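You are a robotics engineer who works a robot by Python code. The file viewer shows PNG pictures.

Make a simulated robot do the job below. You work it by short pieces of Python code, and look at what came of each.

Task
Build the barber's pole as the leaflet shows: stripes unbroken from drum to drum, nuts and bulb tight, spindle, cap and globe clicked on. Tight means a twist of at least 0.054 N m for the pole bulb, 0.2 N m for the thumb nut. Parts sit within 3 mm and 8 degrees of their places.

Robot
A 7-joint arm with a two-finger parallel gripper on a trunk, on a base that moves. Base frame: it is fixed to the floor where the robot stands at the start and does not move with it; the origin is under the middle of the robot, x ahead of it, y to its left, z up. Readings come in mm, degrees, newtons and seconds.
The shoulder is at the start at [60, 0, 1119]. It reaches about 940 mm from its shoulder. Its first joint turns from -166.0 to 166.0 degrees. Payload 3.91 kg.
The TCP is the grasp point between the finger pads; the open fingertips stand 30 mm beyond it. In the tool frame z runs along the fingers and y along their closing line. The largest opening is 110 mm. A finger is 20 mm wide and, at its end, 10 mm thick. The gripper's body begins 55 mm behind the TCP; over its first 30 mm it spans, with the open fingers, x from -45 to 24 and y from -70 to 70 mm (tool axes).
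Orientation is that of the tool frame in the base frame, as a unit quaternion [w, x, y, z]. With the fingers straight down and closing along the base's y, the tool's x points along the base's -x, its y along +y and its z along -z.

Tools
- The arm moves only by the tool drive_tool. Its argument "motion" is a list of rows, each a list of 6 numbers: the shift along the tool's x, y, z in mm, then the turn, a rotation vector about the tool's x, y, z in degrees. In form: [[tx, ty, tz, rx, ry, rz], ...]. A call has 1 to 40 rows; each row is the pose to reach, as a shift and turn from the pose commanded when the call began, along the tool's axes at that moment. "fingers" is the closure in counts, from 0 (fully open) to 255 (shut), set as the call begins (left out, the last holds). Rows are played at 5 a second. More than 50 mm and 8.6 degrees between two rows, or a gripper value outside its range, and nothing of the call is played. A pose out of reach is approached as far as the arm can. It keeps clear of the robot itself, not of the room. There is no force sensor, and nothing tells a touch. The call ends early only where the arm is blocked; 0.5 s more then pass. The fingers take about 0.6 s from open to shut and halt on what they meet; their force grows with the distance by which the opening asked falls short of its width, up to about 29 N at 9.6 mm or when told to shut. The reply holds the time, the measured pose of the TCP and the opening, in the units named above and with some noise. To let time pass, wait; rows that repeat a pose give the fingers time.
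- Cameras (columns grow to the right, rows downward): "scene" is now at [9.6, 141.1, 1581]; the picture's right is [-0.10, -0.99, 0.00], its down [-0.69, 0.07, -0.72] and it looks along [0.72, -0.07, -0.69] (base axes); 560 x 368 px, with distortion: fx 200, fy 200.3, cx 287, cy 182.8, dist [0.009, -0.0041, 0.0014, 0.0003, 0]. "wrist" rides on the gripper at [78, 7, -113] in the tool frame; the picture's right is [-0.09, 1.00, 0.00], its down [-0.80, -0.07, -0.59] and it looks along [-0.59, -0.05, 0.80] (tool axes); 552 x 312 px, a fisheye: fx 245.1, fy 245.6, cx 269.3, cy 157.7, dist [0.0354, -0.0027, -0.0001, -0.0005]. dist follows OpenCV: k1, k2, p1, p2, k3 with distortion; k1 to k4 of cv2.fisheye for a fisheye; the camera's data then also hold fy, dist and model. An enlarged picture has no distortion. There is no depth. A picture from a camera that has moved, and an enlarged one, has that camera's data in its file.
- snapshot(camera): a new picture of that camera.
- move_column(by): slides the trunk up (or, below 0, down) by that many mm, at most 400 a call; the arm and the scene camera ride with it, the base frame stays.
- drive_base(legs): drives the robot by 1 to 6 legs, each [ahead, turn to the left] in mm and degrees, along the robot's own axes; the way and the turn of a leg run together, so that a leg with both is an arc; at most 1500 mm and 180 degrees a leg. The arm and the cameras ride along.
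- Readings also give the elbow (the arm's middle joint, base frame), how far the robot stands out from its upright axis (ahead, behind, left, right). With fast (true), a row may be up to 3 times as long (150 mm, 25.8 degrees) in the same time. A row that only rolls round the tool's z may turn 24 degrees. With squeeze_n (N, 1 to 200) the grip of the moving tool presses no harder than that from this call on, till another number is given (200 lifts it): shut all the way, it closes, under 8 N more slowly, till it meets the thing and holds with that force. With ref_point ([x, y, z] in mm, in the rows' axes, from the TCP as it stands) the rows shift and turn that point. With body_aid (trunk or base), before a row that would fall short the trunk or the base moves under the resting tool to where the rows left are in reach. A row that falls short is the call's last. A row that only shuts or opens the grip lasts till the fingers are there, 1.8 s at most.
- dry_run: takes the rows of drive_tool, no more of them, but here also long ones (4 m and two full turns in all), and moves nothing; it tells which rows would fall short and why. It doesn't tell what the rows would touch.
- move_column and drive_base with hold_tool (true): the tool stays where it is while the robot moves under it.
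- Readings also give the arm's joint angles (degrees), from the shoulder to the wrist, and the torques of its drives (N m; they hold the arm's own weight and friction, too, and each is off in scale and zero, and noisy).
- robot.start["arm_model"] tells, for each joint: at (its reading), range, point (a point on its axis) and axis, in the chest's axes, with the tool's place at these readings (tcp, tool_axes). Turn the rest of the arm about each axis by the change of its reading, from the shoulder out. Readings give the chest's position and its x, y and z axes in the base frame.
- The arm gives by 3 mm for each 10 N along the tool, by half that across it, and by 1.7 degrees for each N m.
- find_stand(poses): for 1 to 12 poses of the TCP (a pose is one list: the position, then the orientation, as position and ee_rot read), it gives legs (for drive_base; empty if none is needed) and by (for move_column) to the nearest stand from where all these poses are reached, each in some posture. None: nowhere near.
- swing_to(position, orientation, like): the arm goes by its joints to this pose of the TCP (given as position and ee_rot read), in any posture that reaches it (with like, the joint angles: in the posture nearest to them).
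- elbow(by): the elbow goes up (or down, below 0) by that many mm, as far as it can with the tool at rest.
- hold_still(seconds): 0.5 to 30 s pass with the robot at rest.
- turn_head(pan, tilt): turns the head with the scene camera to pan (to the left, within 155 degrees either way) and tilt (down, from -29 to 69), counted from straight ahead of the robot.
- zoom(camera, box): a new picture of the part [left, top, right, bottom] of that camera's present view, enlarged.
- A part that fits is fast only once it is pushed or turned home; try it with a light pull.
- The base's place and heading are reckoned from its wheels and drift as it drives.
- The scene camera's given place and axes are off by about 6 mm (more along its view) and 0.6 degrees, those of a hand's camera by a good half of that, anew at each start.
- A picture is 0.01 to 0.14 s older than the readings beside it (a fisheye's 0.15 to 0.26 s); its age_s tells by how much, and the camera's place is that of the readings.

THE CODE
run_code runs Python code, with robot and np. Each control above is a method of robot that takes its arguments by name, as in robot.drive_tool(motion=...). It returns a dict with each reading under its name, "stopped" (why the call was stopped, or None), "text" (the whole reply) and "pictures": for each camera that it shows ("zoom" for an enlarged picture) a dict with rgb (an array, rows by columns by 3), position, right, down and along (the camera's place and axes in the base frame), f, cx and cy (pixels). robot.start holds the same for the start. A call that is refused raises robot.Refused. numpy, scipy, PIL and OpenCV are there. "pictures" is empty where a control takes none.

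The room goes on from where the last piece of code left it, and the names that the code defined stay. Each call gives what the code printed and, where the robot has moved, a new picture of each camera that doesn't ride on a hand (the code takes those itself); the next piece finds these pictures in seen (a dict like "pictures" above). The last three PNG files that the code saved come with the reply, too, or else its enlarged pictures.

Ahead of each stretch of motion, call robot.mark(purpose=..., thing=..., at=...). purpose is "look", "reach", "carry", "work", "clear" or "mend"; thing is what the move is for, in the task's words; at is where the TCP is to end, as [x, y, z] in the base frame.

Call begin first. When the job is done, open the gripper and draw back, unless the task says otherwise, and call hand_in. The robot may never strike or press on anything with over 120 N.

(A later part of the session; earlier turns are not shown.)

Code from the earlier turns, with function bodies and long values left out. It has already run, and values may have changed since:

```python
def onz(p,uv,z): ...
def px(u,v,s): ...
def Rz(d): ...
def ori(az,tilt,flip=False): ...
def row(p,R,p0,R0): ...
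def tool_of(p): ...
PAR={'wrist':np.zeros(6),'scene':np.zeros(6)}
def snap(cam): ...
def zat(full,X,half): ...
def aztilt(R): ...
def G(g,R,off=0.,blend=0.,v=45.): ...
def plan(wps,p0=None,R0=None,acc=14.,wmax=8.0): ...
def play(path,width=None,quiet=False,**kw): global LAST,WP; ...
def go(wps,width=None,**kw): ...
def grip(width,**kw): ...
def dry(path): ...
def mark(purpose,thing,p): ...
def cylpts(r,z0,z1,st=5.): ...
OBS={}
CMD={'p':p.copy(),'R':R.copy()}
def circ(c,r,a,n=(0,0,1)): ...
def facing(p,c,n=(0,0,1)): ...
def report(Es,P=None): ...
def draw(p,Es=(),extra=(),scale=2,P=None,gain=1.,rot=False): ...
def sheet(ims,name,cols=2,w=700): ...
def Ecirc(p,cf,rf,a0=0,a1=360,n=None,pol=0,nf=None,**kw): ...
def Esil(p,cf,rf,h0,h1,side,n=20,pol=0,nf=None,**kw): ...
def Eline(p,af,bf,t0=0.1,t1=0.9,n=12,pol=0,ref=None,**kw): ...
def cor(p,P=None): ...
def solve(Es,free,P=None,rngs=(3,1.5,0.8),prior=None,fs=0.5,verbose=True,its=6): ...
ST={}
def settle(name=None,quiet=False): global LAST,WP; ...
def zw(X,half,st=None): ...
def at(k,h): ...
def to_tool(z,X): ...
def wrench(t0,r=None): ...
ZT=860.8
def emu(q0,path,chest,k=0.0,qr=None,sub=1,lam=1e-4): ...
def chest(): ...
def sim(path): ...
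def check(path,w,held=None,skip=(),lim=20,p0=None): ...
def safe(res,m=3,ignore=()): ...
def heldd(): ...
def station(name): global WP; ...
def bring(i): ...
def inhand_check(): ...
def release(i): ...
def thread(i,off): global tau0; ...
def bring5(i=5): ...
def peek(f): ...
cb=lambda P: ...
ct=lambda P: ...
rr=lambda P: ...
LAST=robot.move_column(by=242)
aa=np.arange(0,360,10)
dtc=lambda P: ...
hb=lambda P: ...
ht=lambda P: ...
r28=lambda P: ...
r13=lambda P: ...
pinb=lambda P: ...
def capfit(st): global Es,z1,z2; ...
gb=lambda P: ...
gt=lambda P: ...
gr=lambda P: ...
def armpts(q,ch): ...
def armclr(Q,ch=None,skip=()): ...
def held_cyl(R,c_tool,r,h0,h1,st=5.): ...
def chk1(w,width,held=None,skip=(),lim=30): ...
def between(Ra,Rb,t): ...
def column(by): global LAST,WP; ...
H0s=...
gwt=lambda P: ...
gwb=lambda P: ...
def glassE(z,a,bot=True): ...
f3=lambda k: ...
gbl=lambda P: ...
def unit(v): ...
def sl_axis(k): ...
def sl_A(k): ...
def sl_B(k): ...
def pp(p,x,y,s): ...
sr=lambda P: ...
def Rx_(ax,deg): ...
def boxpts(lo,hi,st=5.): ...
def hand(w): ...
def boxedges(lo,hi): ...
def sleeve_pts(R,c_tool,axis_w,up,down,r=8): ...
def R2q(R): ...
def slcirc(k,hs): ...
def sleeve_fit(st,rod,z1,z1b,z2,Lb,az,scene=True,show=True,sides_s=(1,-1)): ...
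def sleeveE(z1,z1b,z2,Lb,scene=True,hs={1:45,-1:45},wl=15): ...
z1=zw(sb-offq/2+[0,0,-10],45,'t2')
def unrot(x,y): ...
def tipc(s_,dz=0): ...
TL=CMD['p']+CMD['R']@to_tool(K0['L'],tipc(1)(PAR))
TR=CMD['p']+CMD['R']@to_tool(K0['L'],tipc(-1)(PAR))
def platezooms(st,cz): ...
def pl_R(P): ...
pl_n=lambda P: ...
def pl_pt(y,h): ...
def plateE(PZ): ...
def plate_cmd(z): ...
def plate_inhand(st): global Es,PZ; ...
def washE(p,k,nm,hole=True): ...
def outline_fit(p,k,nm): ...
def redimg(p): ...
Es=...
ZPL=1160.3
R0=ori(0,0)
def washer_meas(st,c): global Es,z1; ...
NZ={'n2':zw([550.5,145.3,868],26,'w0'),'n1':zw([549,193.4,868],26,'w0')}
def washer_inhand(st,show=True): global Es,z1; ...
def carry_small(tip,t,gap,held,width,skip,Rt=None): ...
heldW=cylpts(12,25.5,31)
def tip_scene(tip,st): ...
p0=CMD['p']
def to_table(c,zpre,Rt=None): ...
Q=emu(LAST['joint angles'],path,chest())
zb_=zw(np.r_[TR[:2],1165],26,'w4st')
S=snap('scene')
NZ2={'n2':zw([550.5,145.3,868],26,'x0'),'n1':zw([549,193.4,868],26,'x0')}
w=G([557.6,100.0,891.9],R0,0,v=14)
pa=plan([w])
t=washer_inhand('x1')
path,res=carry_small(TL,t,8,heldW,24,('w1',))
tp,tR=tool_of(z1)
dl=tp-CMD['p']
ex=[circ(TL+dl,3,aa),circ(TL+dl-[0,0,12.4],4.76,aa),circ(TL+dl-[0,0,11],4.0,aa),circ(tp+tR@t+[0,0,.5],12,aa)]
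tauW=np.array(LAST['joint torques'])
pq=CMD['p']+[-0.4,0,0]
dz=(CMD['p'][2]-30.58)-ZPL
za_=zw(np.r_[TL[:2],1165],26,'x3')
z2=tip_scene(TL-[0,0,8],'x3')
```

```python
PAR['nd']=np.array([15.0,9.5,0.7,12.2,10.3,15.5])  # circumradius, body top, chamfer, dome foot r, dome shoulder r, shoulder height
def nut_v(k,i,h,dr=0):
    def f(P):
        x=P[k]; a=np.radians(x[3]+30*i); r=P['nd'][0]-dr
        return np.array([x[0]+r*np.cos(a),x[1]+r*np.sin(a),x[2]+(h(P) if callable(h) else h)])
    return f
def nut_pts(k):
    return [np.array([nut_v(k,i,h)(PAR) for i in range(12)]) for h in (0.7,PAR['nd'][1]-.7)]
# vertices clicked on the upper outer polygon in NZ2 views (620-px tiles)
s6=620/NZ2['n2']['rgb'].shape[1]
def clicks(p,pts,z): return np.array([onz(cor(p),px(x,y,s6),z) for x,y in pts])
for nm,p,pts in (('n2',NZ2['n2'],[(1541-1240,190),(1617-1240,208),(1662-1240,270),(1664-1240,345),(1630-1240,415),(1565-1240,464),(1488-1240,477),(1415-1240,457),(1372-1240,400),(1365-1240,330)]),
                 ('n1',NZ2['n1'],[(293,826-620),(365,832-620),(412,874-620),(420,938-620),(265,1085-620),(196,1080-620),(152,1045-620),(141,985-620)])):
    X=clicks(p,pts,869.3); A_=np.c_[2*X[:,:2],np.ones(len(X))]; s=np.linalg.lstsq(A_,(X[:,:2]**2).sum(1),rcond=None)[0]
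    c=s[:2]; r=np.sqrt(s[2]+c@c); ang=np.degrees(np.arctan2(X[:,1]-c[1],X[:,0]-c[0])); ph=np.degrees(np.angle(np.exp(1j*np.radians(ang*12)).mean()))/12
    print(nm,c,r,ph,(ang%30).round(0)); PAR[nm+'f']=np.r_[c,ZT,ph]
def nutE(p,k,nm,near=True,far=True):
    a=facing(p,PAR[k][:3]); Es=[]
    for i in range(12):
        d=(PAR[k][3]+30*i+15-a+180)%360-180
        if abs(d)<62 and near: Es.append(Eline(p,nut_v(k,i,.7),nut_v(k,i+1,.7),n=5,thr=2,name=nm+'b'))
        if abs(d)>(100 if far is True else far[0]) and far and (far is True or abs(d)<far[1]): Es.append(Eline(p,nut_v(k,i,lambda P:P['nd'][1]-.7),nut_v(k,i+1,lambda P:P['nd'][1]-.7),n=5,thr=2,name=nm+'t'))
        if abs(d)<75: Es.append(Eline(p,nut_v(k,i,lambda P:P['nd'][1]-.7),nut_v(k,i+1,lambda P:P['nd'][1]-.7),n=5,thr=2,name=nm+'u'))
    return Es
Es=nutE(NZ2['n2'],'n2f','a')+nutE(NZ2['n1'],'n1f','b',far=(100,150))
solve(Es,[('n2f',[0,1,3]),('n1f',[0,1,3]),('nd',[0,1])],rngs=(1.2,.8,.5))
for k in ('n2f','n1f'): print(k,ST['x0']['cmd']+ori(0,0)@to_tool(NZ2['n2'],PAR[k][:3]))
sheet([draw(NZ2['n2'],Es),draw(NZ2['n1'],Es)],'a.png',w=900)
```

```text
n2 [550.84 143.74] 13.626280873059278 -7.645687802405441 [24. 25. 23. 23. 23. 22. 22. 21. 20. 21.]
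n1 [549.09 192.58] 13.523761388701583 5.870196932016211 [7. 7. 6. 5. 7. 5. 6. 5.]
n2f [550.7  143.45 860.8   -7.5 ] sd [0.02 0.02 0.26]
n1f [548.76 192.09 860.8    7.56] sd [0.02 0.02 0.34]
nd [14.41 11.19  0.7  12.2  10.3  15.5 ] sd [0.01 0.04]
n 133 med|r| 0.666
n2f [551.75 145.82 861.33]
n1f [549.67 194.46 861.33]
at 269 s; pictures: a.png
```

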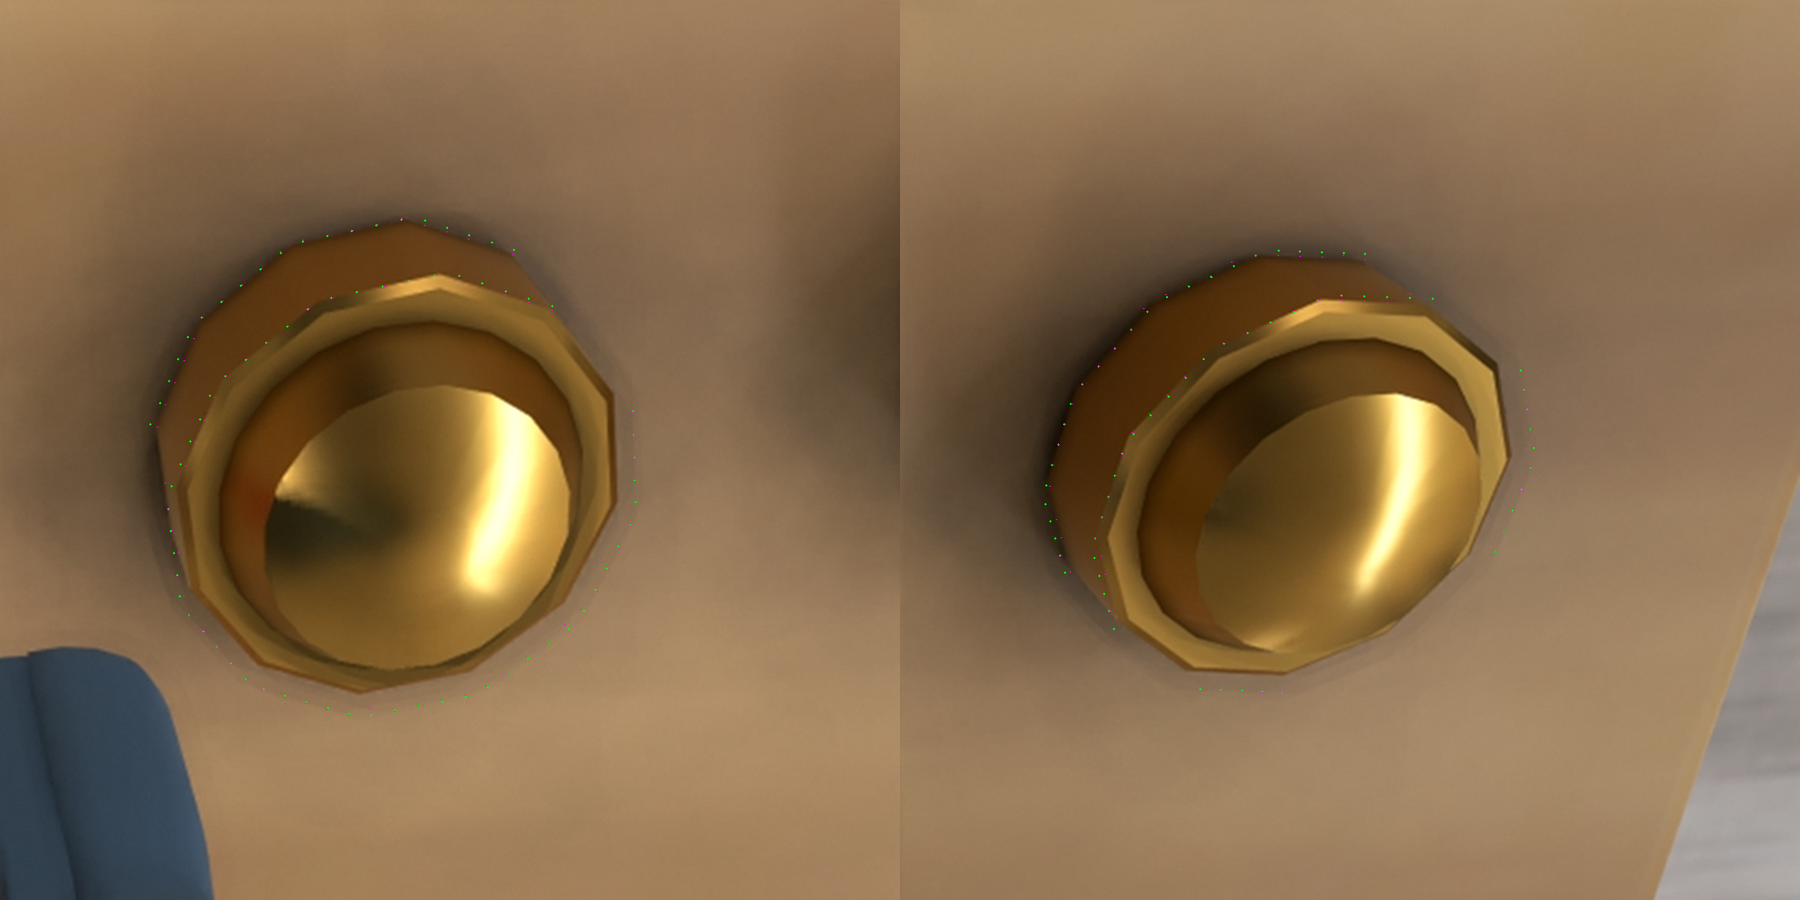

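```python
PAR['nd'][:2]=[13.5,10.8]; PAR['n2f']=np.array([550.3,143.4,ZT,-7.6]); PAR['n1f']=np.array([548.5,191.9,ZT,5.9])
Es=nutE(NZ2['n2'],'n2f','a')+nutE(NZ2['n1'],'n1f','b',far=(100,150))
for e in Es: e.thr=4
solve(Es,[('n2f',[0,1,3]),('n1f',[0,1,3]),('nd',[0,1])],rngs=(.6,.5,.4))
for k in ('n2f','n1f'): print(k,ST['x0']['cmd']+ori(0,0)@to_tool(NZ2['n2'],PAR[k][:3]))
sheet([draw(NZ2['n2'],Es),draw(NZ2['n1'],Es)],'a.png',w=900)
```

```text
n2f [549.89 143.13 860.8   -7.42] sd [0.02 0.01 0.2 ]
n1f [548.12 191.33 860.8    6.78] sd [0.02 0.02 0.31]
nd [13.52 11.14  0.7  12.2  10.3  15.5 ] sd [0.01 0.04]
n 137 med|r| 0.138
n2f [550.94 145.5  861.33]
n1f [549.02 193.7  861.33]
at 269 s; pictures: a.png
```

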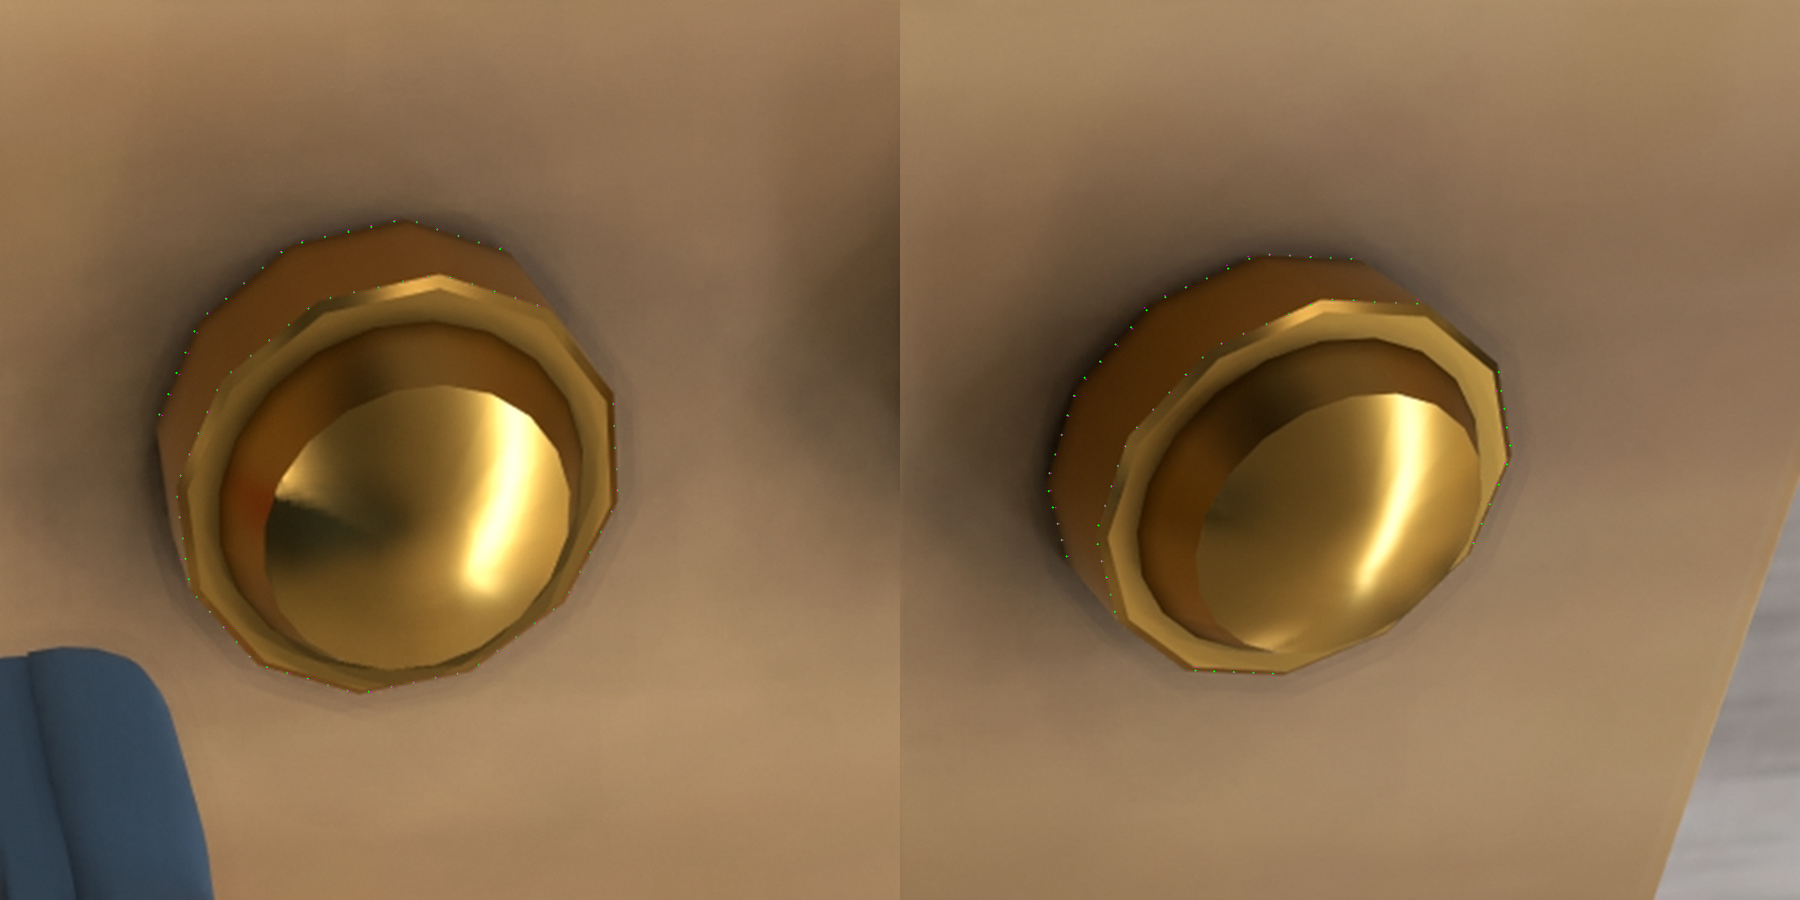

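```python
OBS.pop('w1'); OBS['wL']=('cyl',TL[0],TL[1],12,ZPL,ZPL+5)
for k,c in (('n2',(550.9,145.5)),('n1',(549.0,193.7))):
    OBS[k]=('cyl',c[0],c[1],13.5,ZT,ZT+11.2); OBS[k+'d']=('cyl',c[0],c[1],11.3,ZT,ZT+20)
Rn=ori(127.8,0); p0=CMD['p']
def to_table(c,zpre,Rt):
    p0=CMD['p']; Rs=CMD['R']; wpre=G(np.r_[c,zpre],Rt,0,v=40)
    wps=[G(p0+[-3,0,48],Rs,0,blend=22,v=35),G([580,max(p0[1]+110,-120),1222],between(Rs,Rt,.3),0,blend=80),G([c[0],c[1]-4,1020],between(Rs,Rt,.88),0,blend=60),wpre]
    return plan(wps,wmax=8.4)
path=to_table([550.9,145.5],ZT+68,Rn); res=check(path,37,lim=25); Q=emu(LAST['joint angles'],path,chest()); print(sim(path),armclr(Q)); safe(res,3)
mark('clear','red washer',p0+[0,0,45])
grip(37,squeeze_n=200)
zb_=zw(np.r_[TL[:2],1165],26,'x3')
mark('reach','thumb nut',np.array([550.9,145.5,892.5]))
play(path)
settle('n0')
def nut_meas(st,k,c,ph):
    global z1,Es
    z1=zw(np.r_[c,ZT+7],26,st); dl=tool_of(z1)[0]-CMD['p']; PAR[k]=np.r_[np.r_[c,ZT]+dl,ph]
    Es=nutE(z1,k,'a')
    for e in Es: e.thr=5
    return dl
dl=nut_meas('n0','n2f',[550.9,145.5],-7.4)
sheet([draw(zb_,gain=1.3),draw(z1,Es)],'a.png',w=900)
```

```text
rows 20 clear: fing-wL 8.4@0, fing-ring 9.2@0, fing-plate 10.4@0, fing-rodL 14.4@0, fing-socket 17.8@0, fing-n2d 19.4@19, fing-glass 20.4@0, fing-slvL 22.5@0
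q [-20.  46.  44. 119. -56.  38. -49.] dq 6 margin 26 [((173, 0), 'rodL'), ((176, 0), 'socket'), ((180, 0), 'wL')]
t 269.2 rows 1 tcp [ 639.24 -231.16 1189.5 ] azt [-1.09  0.09 -0.04] err [-0.63  0.62 -1.08] [-0.04  0.08 -0.09] grip 37.4 
   q [22.8, 21.0, 37.4, 96.6, -13.8, 67.1, -5.2] tau [-0.79, -15.34, 2.81, -8.21, -0.01, -0.08, 0.01] trunk 11.0
t 273.6 rows 20 tcp [552.73 144.66 929.09] azt [127.56   0.3   -0.1 ] err [ 1.83 -0.84  0.29] [ 0.28  0.09 -0.24] grip 37.4 
   q [-20.0, 46.6, 44.3, 118.9, -55.1, 37.9, -49.7] tau [-0.78, -17.95, 5.05, -4.15, -0.06, -0.13, 0.02] trunk 11.0
settled tcp [552.91 144.49 929.56] azt [127.48   0.29  -0.13] err [ 2.01 -1.01  0.76] [ 0.28  0.05 -0.32] read-cam [-0.81  0.79 -1.06] grip 37.4
at 274 s; pictures: scene, a.png
```

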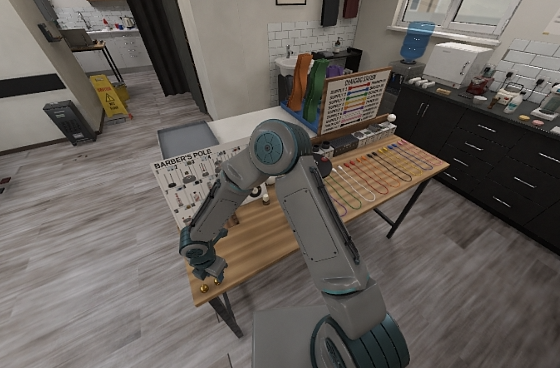

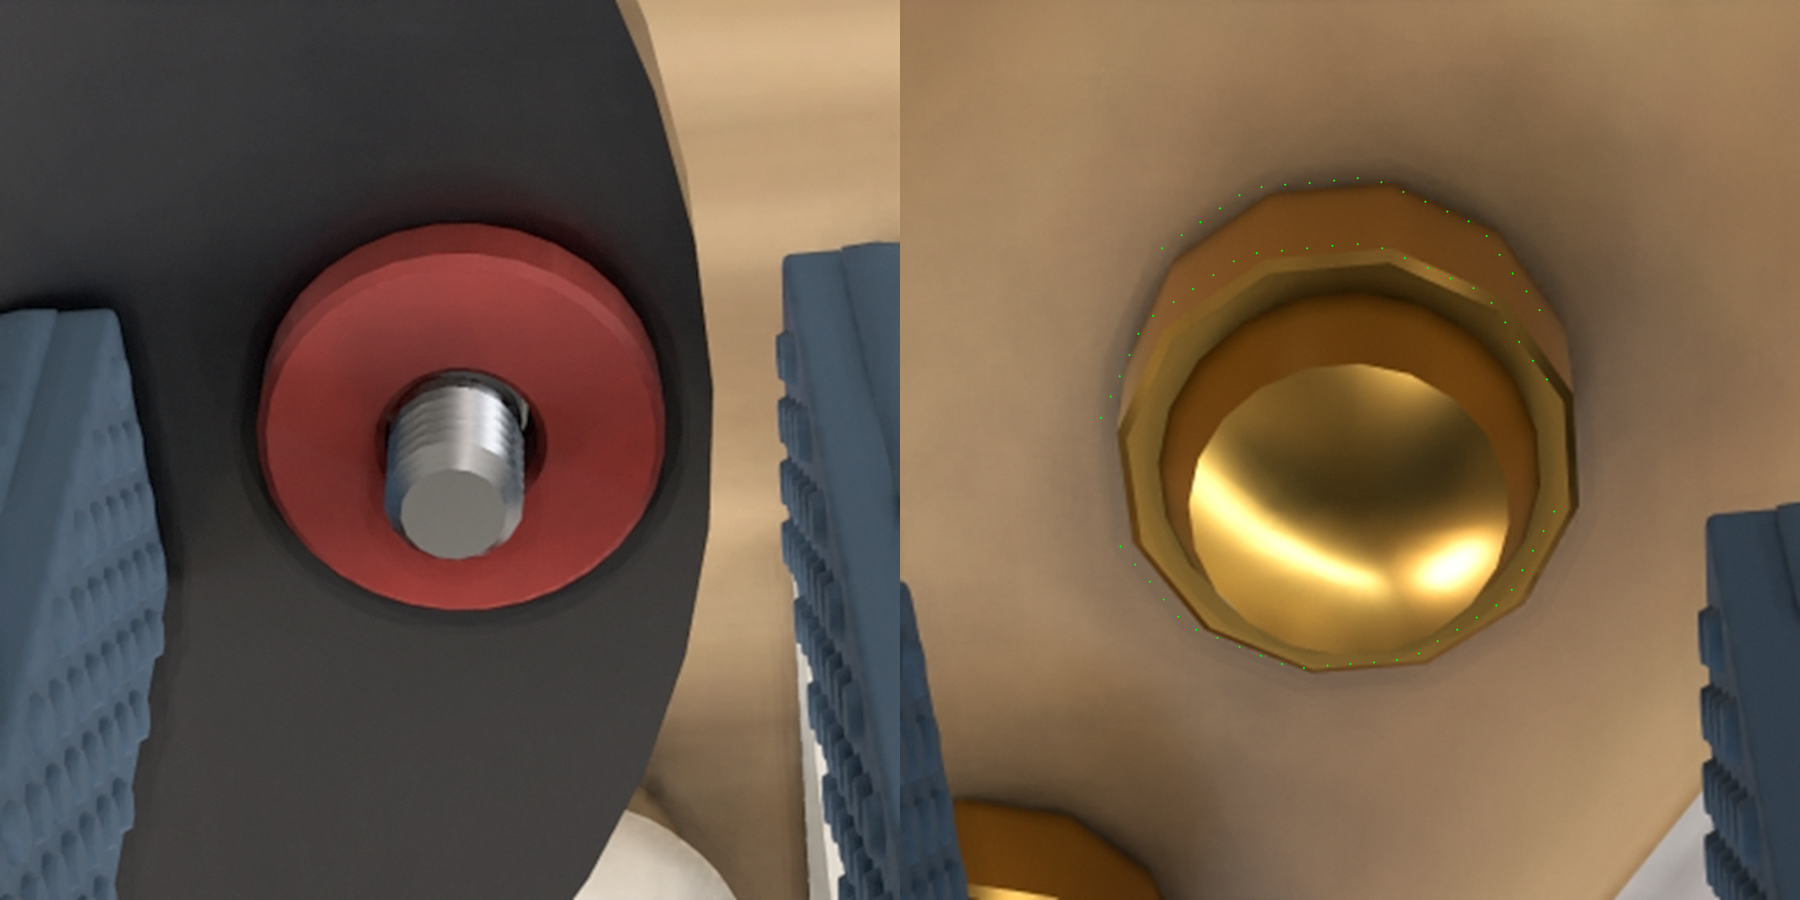

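```python
PAR['n2f'][:3]+=CMD['R']@np.array([-.4,.7,0])
solve(Es,[('n2f',[0,1,3])],rngs=(.6,.5,.4)); im0=draw(z1,Es)
Xn=CMD['p']+CMD['R']@to_tool(z1,PAR['n2f'][:3]); print(Xn)
w=G(np.r_[Xn[:2]+[-.5,0],892.8],Rn,0,v=16)
pa=plan([w]); res=check(pa,37,lim=20); safe(res,3,ignore=('fing-table',))
play(pa)
grip(0,squeeze_n=14)
def nut_inhand(st,seed=(0,0,31.8)):
    global z1,Es
    station(st); cz=CMD['p']+CMD['R']@np.array([0,0,25]); z1=zw(cz,27,st); z1.pop('mask'); tp,tR=tool_of(z1)
    PAR['nh']=np.r_[tp+tR@np.array(seed),aztilt(tR)[0]+15]
    a=facing(z1,PAR['nh'][:3]); Es=[]; top=lambda P:P['nd'][1]-.7
    for i in range(12):
        d=(PAR['nh'][3]+30*i+15-a+180)%360-180
        if abs(d)<45: Es+=[Eline(z1,nut_v('nh',i,.7),nut_v('nh',i+1,.7),n=6,thr=4,name='b'),Eline(z1,nut_v('nh',i,top),nut_v('nh',i+1,top),n=6,thr=4,name='u')]
        if abs(d)>135: Es.append(Eline(z1,nut_v('nh',i,top),nut_v('nh',i+1,top),n=6,thr=4,name='t'))
    solve(Es,[('nh',[0,1,3])],rngs=(.9,.6,.4),verbose=False)
    t=to_tool(z1,PAR['nh'][:3]); print('nut in tool',t,'phase',PAR['nh'][3]-aztilt(tR)[0]-15,'res',np.round([np.abs(np.atleast_1d(0)).max()],1)); return t
tn=nut_inhand('n1st')
sheet([im0,draw(z1,Es)],'a.png',w=900)
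```

```text
n2f [551.82 144.14 861.56  -7.32] sd [0.01 0.01 0.23]
n 60 med|r| 0.198
[549.87 144.81 860.8 ]
rows 3 clear: fing-table 2.0@2, fing-n2 3.4@2, fing-n2d 5.6@2, fing-n1 15.4@2, fing-n1d 17.6@2
t 275.2 rows 3 tcp [551.79 143.57 894.15] azt [127.48   0.26  -0.08] err [ 2.41 -1.24  1.35] [ 0.24  0.09 -0.32] grip 37.4 
   q [-23.3, 49.9, 39.6, 118.6, -59.7, 34.1, -45.8] tau [-0.62, -17.89, 5.56, -4.09, 0.09, 0.01, -0.01] trunk 11.0
t 276.4 rows 1 tcp [551.13 143.36 892.1 ] azt [127.94   0.17   0.06] err [ 1.76 -1.45 -0.7 ] [0.09 0.14 0.14] grip 26.2 
   q [-23.3, 50.0, 39.7, 118.6, -59.8, 34.2, -46.2] tau [-0.49, -17.77, 5.44, -4.06, 0.11, 0.0, -0.02] trunk 11.0
nut in tool [-0.3 -0.1 31.8] phase -0.29004273906178923 res [0]
at 276 s; pictures: scene, a.png
```

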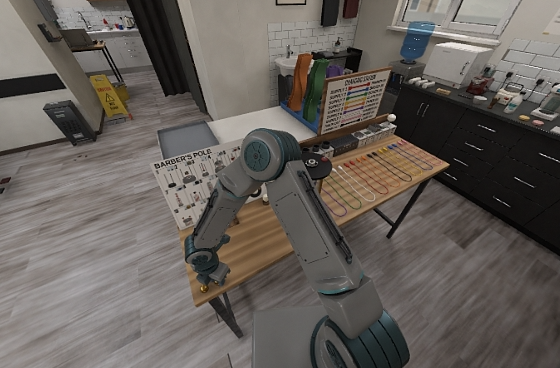

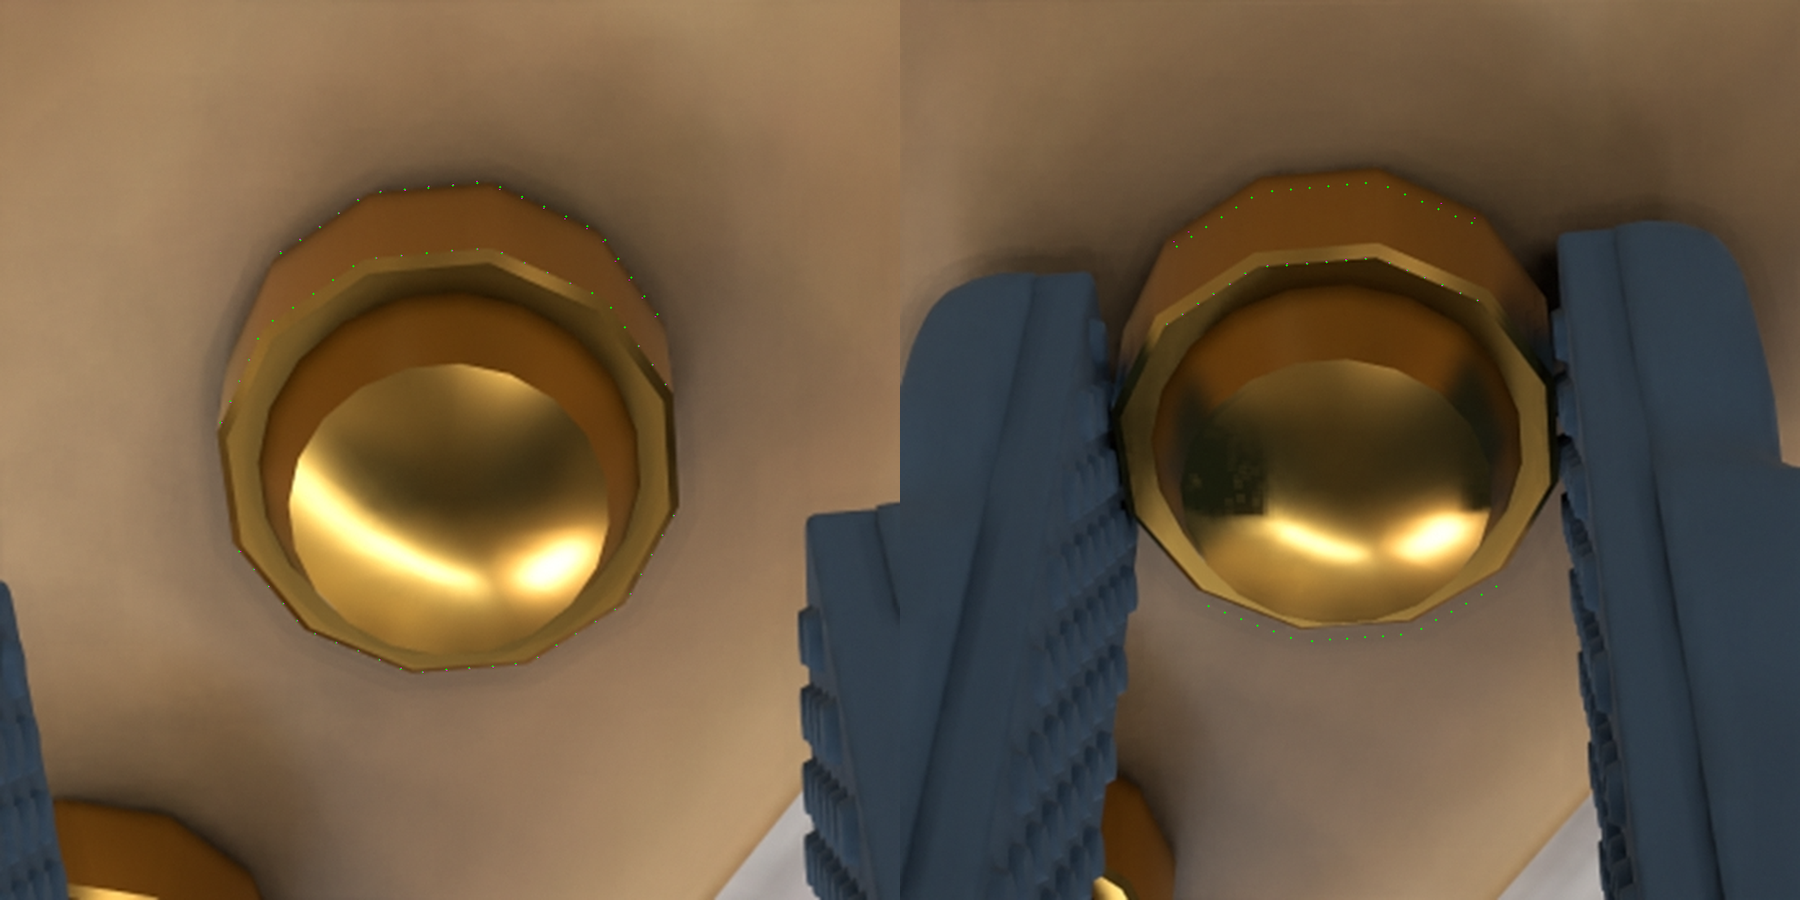

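```python
tn=nut_inhand('n1st',(0.6,-.05,31.8)); im0=draw(z1,Es)
heldN=cylpts(13.5,12,32)
Rs=ori(143,0)
p0=CMD['p']
wst=G(TR+[0,0,30],Rs,tn,v=30)
wps=[G([p0[0]+3,p0[1]-5,1040],CMD['R'],0,blend=70,v=45),G([585,-150,1245],Rs,0,blend=80),G(wst['p']+[0,0,18],Rs,0,blend=15,v=40),wst]
path=plan(wps); res=check(path,26,heldN,skip=('n2','n2d'),lim=25); Q=emu(LAST['joint angles'],path,chest()); print(sim(path),armclr(Q)); print(dry(path))
sheet([im0],'a.png',cols=1,w=800)
```

```text
nut in tool [ 0.68 -0.09 31.8 ] phase -0.15407431795705406 res [0]
rows 19 clear: held-table 10.8@0, fing-table 12.8@0, fing-n1 16.6@0, fing-n1d 18.7@0, held-n1 22.4@0, held-n1d 24.6@0
q [  50.   42.   76.   82.  -41.   87. -143.] dq 10 margin 27 [((168, 0), 'n2d'), ((171, 0), 'n1d'), ((177, 0), 'n2')]
every row is in reach
at 276 s; pictures: scene, a.png
```

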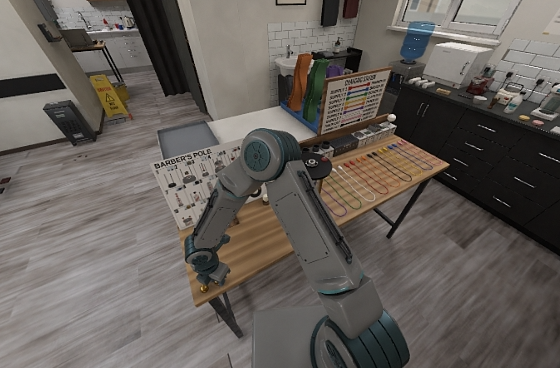

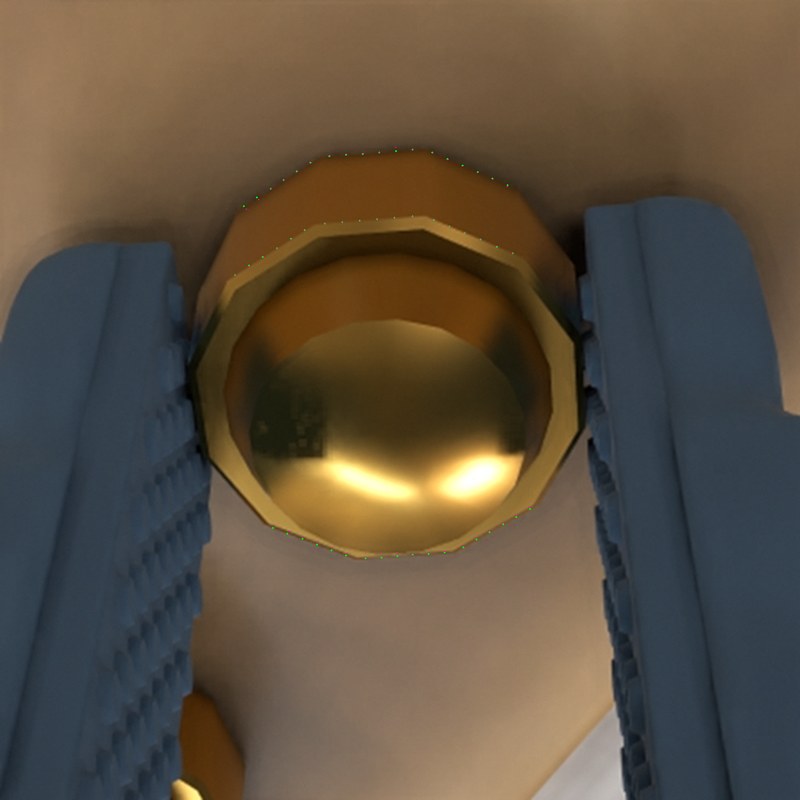

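```python
def screw_path(c0,R0,t,ang,dz,step=20):
    "turn clockwise (seen from above) by ang about the vertical through the held point t, sinking by dz"
    n=int(np.ceil(abs(ang)/step)); out=[]
    for i in range(1,n+1):
        R=Rz(-ang*i/n)@R0; out.append((np.array(c0)+[0,0,-dz*i/n]-R@np.array(t),R))
    return out
for az in (160,):
    Rs=ori(az,0); wst=G(TR+[0,0,30],Rs,tn,v=30)
    wps=[G([p0[0]+3,p0[1]-5,1040],CMD['R'],0,blend=70,v=45),G([585,-150,1245],between(CMD['R'],Rs,.7),0,blend=80),G(wst['p']+[0,0,18],Rs,0,blend=15,v=40),wst]
    path=plan(wps); res=check(path,26,heldN,skip=('n2','n2d'),lim=25); Q=emu(LAST['joint angles'],path,chest()); print(sim(path),armclr(Q))
    sp=screw_path(TR+[0,0,-4],Rs,tn,330,2); Q2=emu(Q[-1],[(wst['p']+[0,0,-34],Rs)]+sp,chest()); print(Q2[::3].round(0),Q2[-1].round(0),armclr(Q2))
    check(sp,26,p0=(wst['p']+[0,0,-34],Rs),lim=15)
print(dry(path+[(wst['p']+[0,0,-34],Rs)]))
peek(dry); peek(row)
```

```text
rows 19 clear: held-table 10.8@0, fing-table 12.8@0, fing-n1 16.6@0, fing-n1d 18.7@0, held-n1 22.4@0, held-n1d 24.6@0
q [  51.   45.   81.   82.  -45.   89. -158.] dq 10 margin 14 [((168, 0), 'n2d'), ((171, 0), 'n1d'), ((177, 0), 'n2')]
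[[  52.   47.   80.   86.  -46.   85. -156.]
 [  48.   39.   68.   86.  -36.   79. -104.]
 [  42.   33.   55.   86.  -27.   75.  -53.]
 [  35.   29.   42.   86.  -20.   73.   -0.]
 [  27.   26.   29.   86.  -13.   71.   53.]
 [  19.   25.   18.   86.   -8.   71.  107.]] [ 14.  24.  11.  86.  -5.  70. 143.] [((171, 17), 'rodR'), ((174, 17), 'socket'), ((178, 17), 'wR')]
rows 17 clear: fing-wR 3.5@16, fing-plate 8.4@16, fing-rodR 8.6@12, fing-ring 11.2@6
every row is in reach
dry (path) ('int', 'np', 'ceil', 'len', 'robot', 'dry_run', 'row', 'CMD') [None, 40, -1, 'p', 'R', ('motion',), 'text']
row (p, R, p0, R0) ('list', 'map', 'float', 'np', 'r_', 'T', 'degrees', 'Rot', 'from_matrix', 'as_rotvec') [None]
at 276 s; pictures: scene
```

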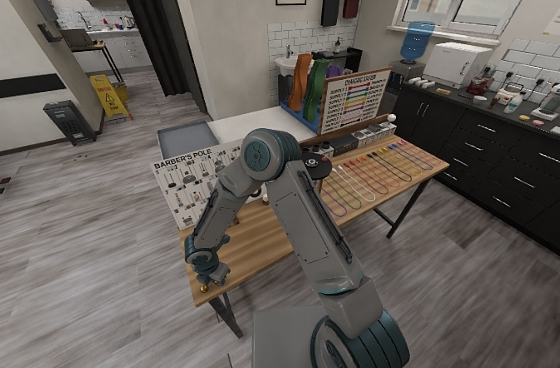

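```python
safe(res,8)
mark('carry','thumb nut',np.r_[TR[:2],ZPL+5+31.8])
play(path)
settle('n2st')
tn2=nut_inhand('n2st',tn); zt=zw(TR+[0,0,-2],22,'n2st'); zt.pop('mask'); z2=tip_scene(TR+[0,0,12],'n2st')
tp,tR=tool_of(z1); dl=tp-CMD['p']
ex=[circ(TR+dl,3,aa),circ(TR+dl-[0,0,7.3],11.5,aa),circ(tp+tR@tn+[0,0,.7],13.3,aa)]
sheet([draw(zt,[],ex,gain=1.3),draw(z2,[],ex,gain=1.3)],'a.png',w=900)
```

```text
t 280.6 rows 19 tcp [ 636.65 -347.64 1233.93] azt [160.01   0.19  -0.17] err [-0.01  0.16 -0.76] [0.19 0.02 0.01] grip 26.1 
   q [50.5, 45.6, 80.8, 81.4, -44.7, 89.6, -157.5] tau [-0.57, -17.51, 7.54, -6.72, -0.02, -0.17, 0.03] trunk 11.0
settled tcp [ 636.63 -347.53 1233.88] azt [159.98   0.23  -0.21] err [-0.03  0.27 -0.81] [ 0.23  0.04 -0.02] read-cam [-0.23 -1.15  0.62] grip 26.1
nut in tool [ 0.72 -0.01 31.8 ] phase -0.18585166274030485 res [0]
at 281 s; pictures: scene, a.png
```

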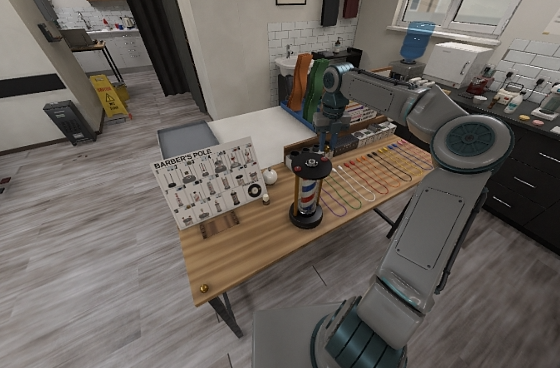

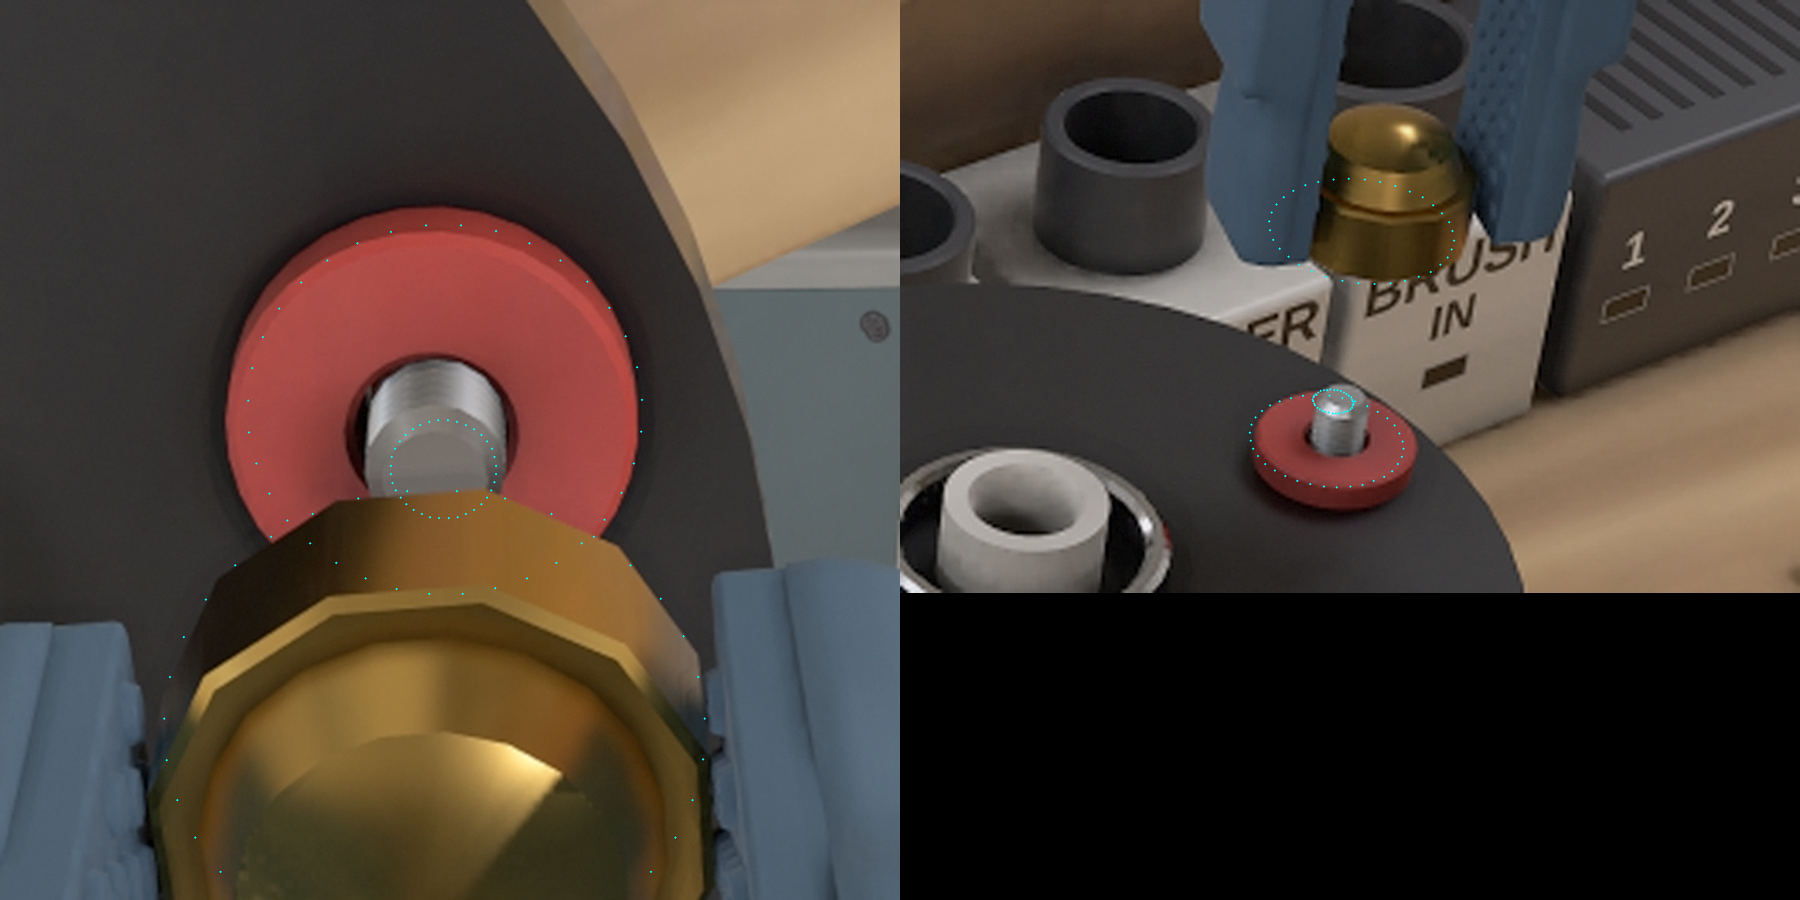

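```python
def rod_vs_nut(zt,tip,tn,seed):
    tp,tR=tool_of(zt); dl=tp-CMD['p']; PAR['rt']=np.r_[tip+dl+tR@np.array(seed),0,0]; a=facing(zt,tip)
    Es=[Ecirc(zt,at('rt',0),lambda P:2.97,a-75,a+75,n=24,thr=1,name='tip'),Ecirc(zt,at('rt',-1.6),lambda P:4.1,a-95,a+95,n=24,thr=1.5,name='cham')]
    Es+=[Esil(zt,at('rt',0),lambda P:4.1,-6,-2,s_,n=8,thr=2,name='sil') for s_ in (1,-1)]
    solve(Es,[('rt',[0,1])],rngs=(.5,.4,.3),verbose=False); report(Es)
    d=to_tool(zt,PAR['rt'][:3])-tn; print('rod - nut (tool)',d,'world cmd',CMD['R']@d,'cam',tR@d); return Es,tR@d
Et,d=rod_vs_nut(zt,TR,tn2,(-.6,-.4,0))
sheet([draw(zt,Et,scale=3,gain=1.2).crop((400,350,1256,1206))],'a.png',cols=1,w=856)
```

```text
tip 23 mean -0.11 mad 0.19 | cham 24 mean 1.00 mad 2.04 | sil 8 mean 1.13 mad 1.13 | sil 8 mean 0.91 mad 0.91 | 
rod - nut (tool) [-0.53 -0.43 30.  ] world cmd [ -0.35   0.59 -30.  ] cam [ -0.37   0.71 -30.  ]
at 281 s; pictures: a.png
```

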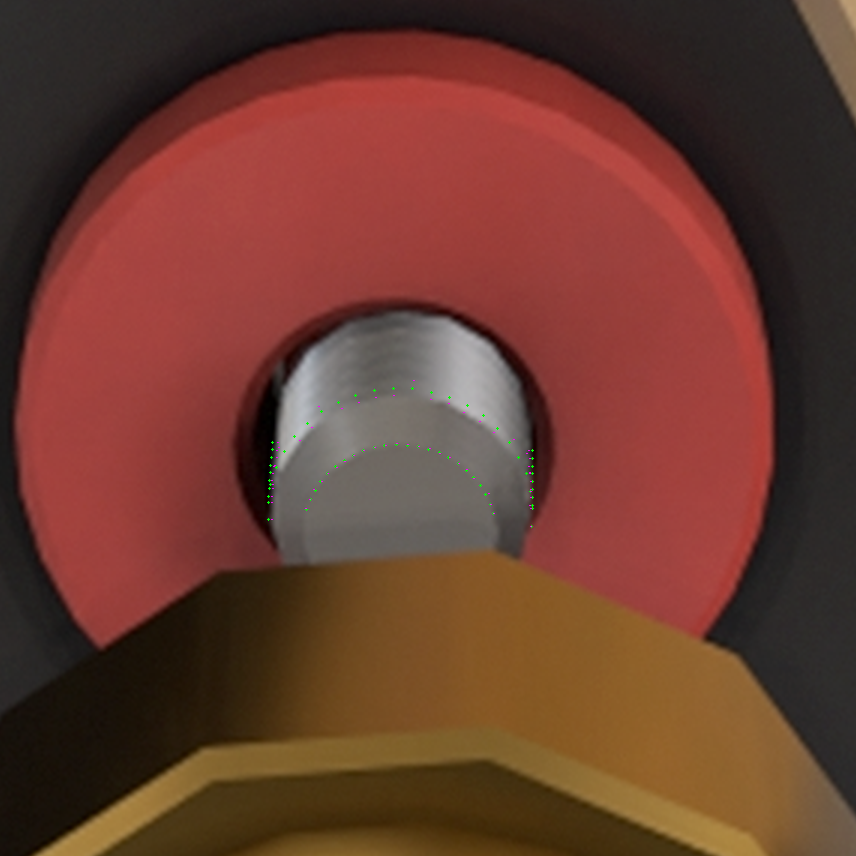

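```python
tn=np.array([0.7,-0.05,31.8]); tauN=np.array(LAST['joint torques'])
cN=CMD['p']+CMD['R']@tn+np.array([-0.35,0.6,0]); Rs=CMD['R'].copy()
go([G(np.r_[cN[:2],TR[2]+5],Rs,tn,blend=3,v=12),G(np.r_[cN[:2],TR[2]-3],Rs,tn,v=3)]); print(wrench(tauN))
SN=[]
def nut_scene(tag,tip):
    S=snap('scene'); z=zat(S,tip+[0,0,4],24); SN.append((tag,z,CMD['p'].copy(),np.array(LAST['joint torques']))); return z
z2=nut_scene('set',TR); t_=nut_inhand('n3st',tn)
sheet([draw(z1,Es,gain=1.2),draw(z2,gain=1.3)],'a.png',w=900)
```

```text
t 282.6 rows 5 tcp [ 637.95 -347.92 1203.11] azt [159.87   0.15  -0.02] err [ 1.64 -0.72  1.41] [ 0.07  0.13 -0.13] grip 26.2 
   q [51.1, 47.4, 80.1, 85.3, -46.5, 86.0, -155.7] tau [-0.35, -16.89, 7.07, -5.23, 0.06, -0.21, -0.01] trunk 11.0
(array([ 1.22, -0.74,  3.62]), array([ 0.16,  0.39, -0.02]))
nut in tool [ 0.76 -0.06 31.8 ] phase -0.40215209231718063 res [0]
at 283 s; pictures: scene, a.png
```

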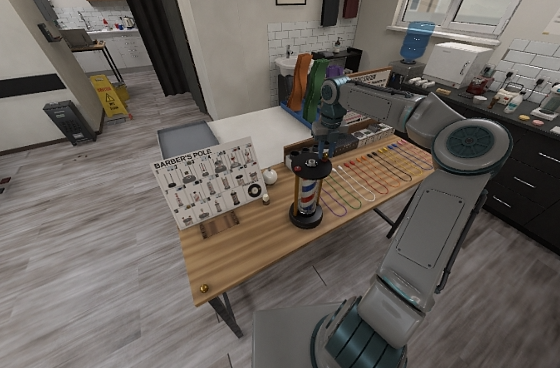

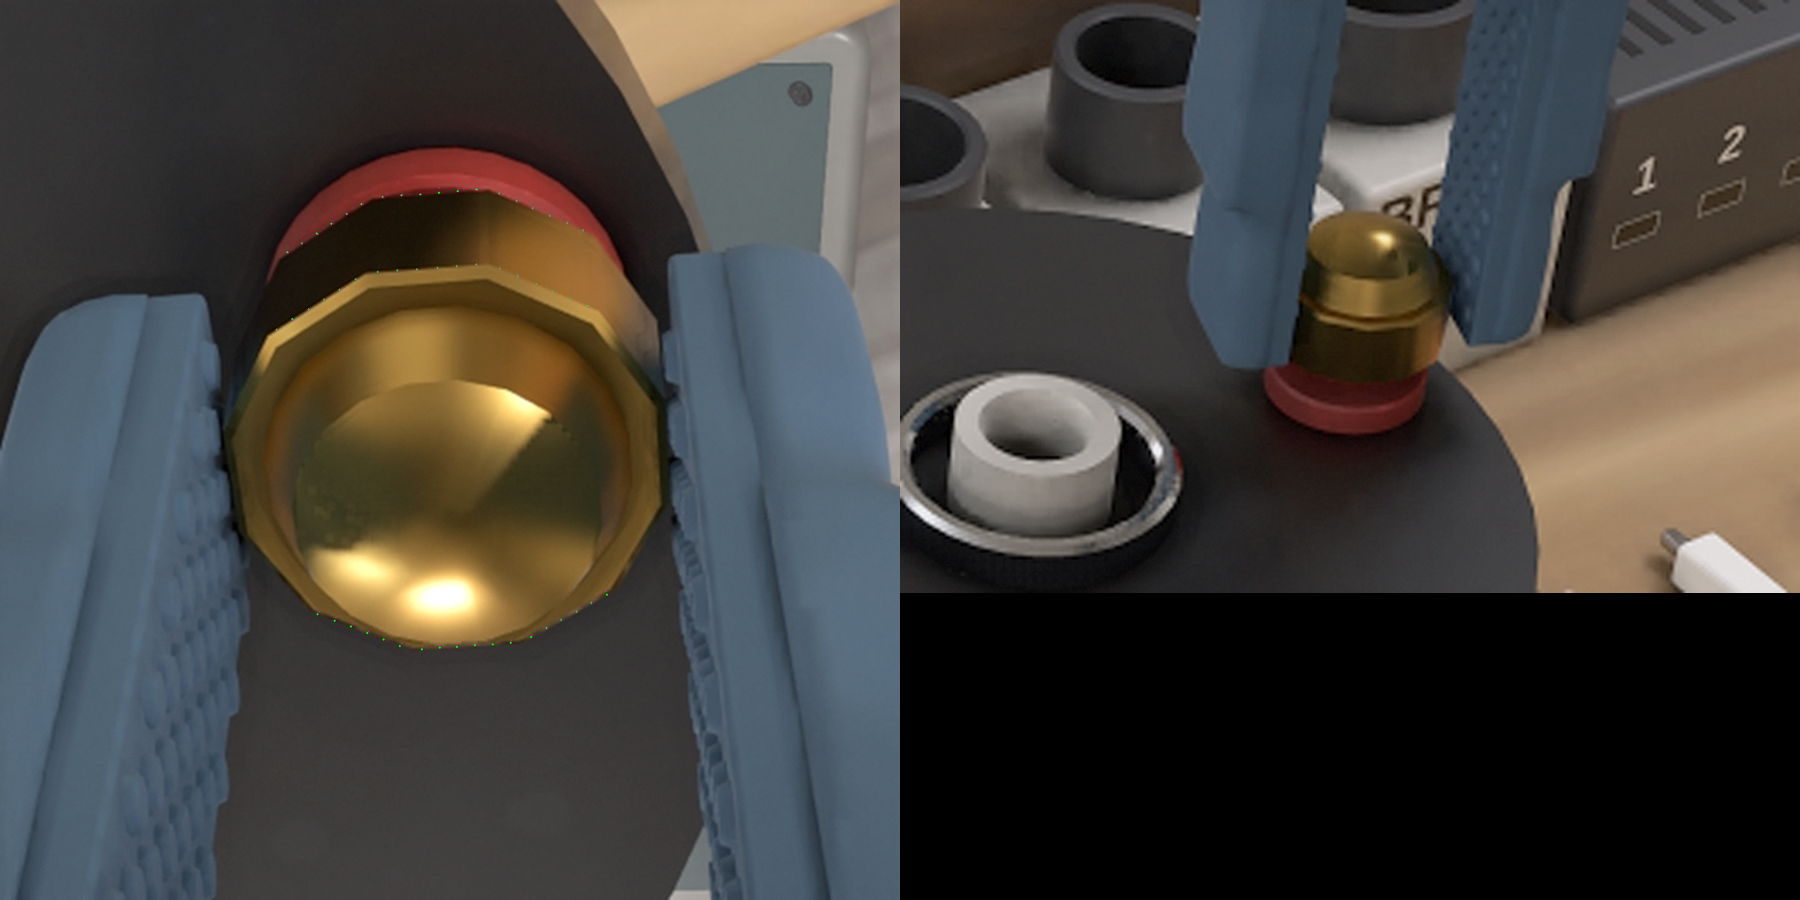

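```python
def nut_gap(st):
    "height of the held nut's bottom above the washer's top, from the wrist zoom"
    global zg,Eg
    station(st); cz=CMD['p']+CMD['R']@np.array([0,0,33]); zg=zw(cz,27,st); zg.pop('mask'); tp,tR=tool_of(zg); zr=redimg(zg)
    nb=tp+tR@tn; PAR['wg']=np.r_[nb[:2]+WOFF,nb[2]-5.1-GAP[0]]; a=facing(zr,nb)
    Eg=[Ecirc(zr,lambda P:P['wg']+[0,0,.5],lambda P:11.95,a-35,a+35,n=20,thr=2,pol=1,name='near')]
    solve(Eg,[('wg',[2])],rngs=(2,1,.5),verbose=False); GAP[0]=nb[2]-5.1-PAR['wg'][2]; return GAP[0]
# washer offset from the rod, from the look 30 mm above
zr=redimg(zt); PAR['wa']=PAR['rt'][:3]-[0,0,12.4]; a=facing(zr,PAR['wa'])
Ew=[Ecirc(zr,lambda P:P['wa']+[0,0,.5],lambda P:11.95,a-70,a+70,n=30,thr=2,pol=1,name='near'),Ecirc(zr,lambda P:P['wa']+[0,0,4.6],lambda P:11.95,a+95,a+125,n=10,thr=2,pol=1,name='s'),Ecirc(zr,lambda P:P['wa']+[0,0,4.6],lambda P:11.95,a-125,a-95,n=10,thr=2,pol=1,name='s')]
solve(Ew,[('wa',[0,1])],rngs=(1.5,.8,.5),verbose=False); WOFF=(PAR['wa']-PAR['rt'][:3])[:2]; print('washer off',WOFF)
GAP=[5.0]; print('gap',nut_gap('n3st'))
mark('work','thumb nut',np.r_[TR[:2],ZPL+5+31.8])
def turn(ang,dz,step=8.4):
    c0=CMD['p']+CMD['R']@tn
    play(screw_path(c0,CMD['R'],tn,ang,dz,step)); print('wrench',wrench(tauN))
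turn(120,1.5)
print('gap',nut_gap('n4st')); z2=nut_scene('120',TR); t_=nut_inhand('n4st',tn)
sheet([draw(zg,Eg,gain=1.2),draw(z2,gain=1.3)],'a.png',w=900)
```

```text
washer off [-0.13  0.33]
gap 4.679933564795192
t 286.0 rows 15 tcp [ 636.99 -348.41 1200.95] azt [40.    0.21 -0.21] err [-0.5  -1.5   0.75] [-0.15 -0.15 -0.  ] grip 26.1 
   q [41.5, 32.7, 54.0, 85.4, -26.9, 75.4, -49.6] tau [-1.18, -14.68, 3.87, -6.14, 0.12, -0.02, -0.04] trunk 11.0
wrench (array([-5.01,  4.18,  5.63]), array([-0.77, -1.01, -0.03]))
gap 4.643197045485749
nut in tool [ 0.69 -0.01 31.8 ] phase -0.08432097690932494 res [0]
at 286 s; pictures: scene, a.png
```

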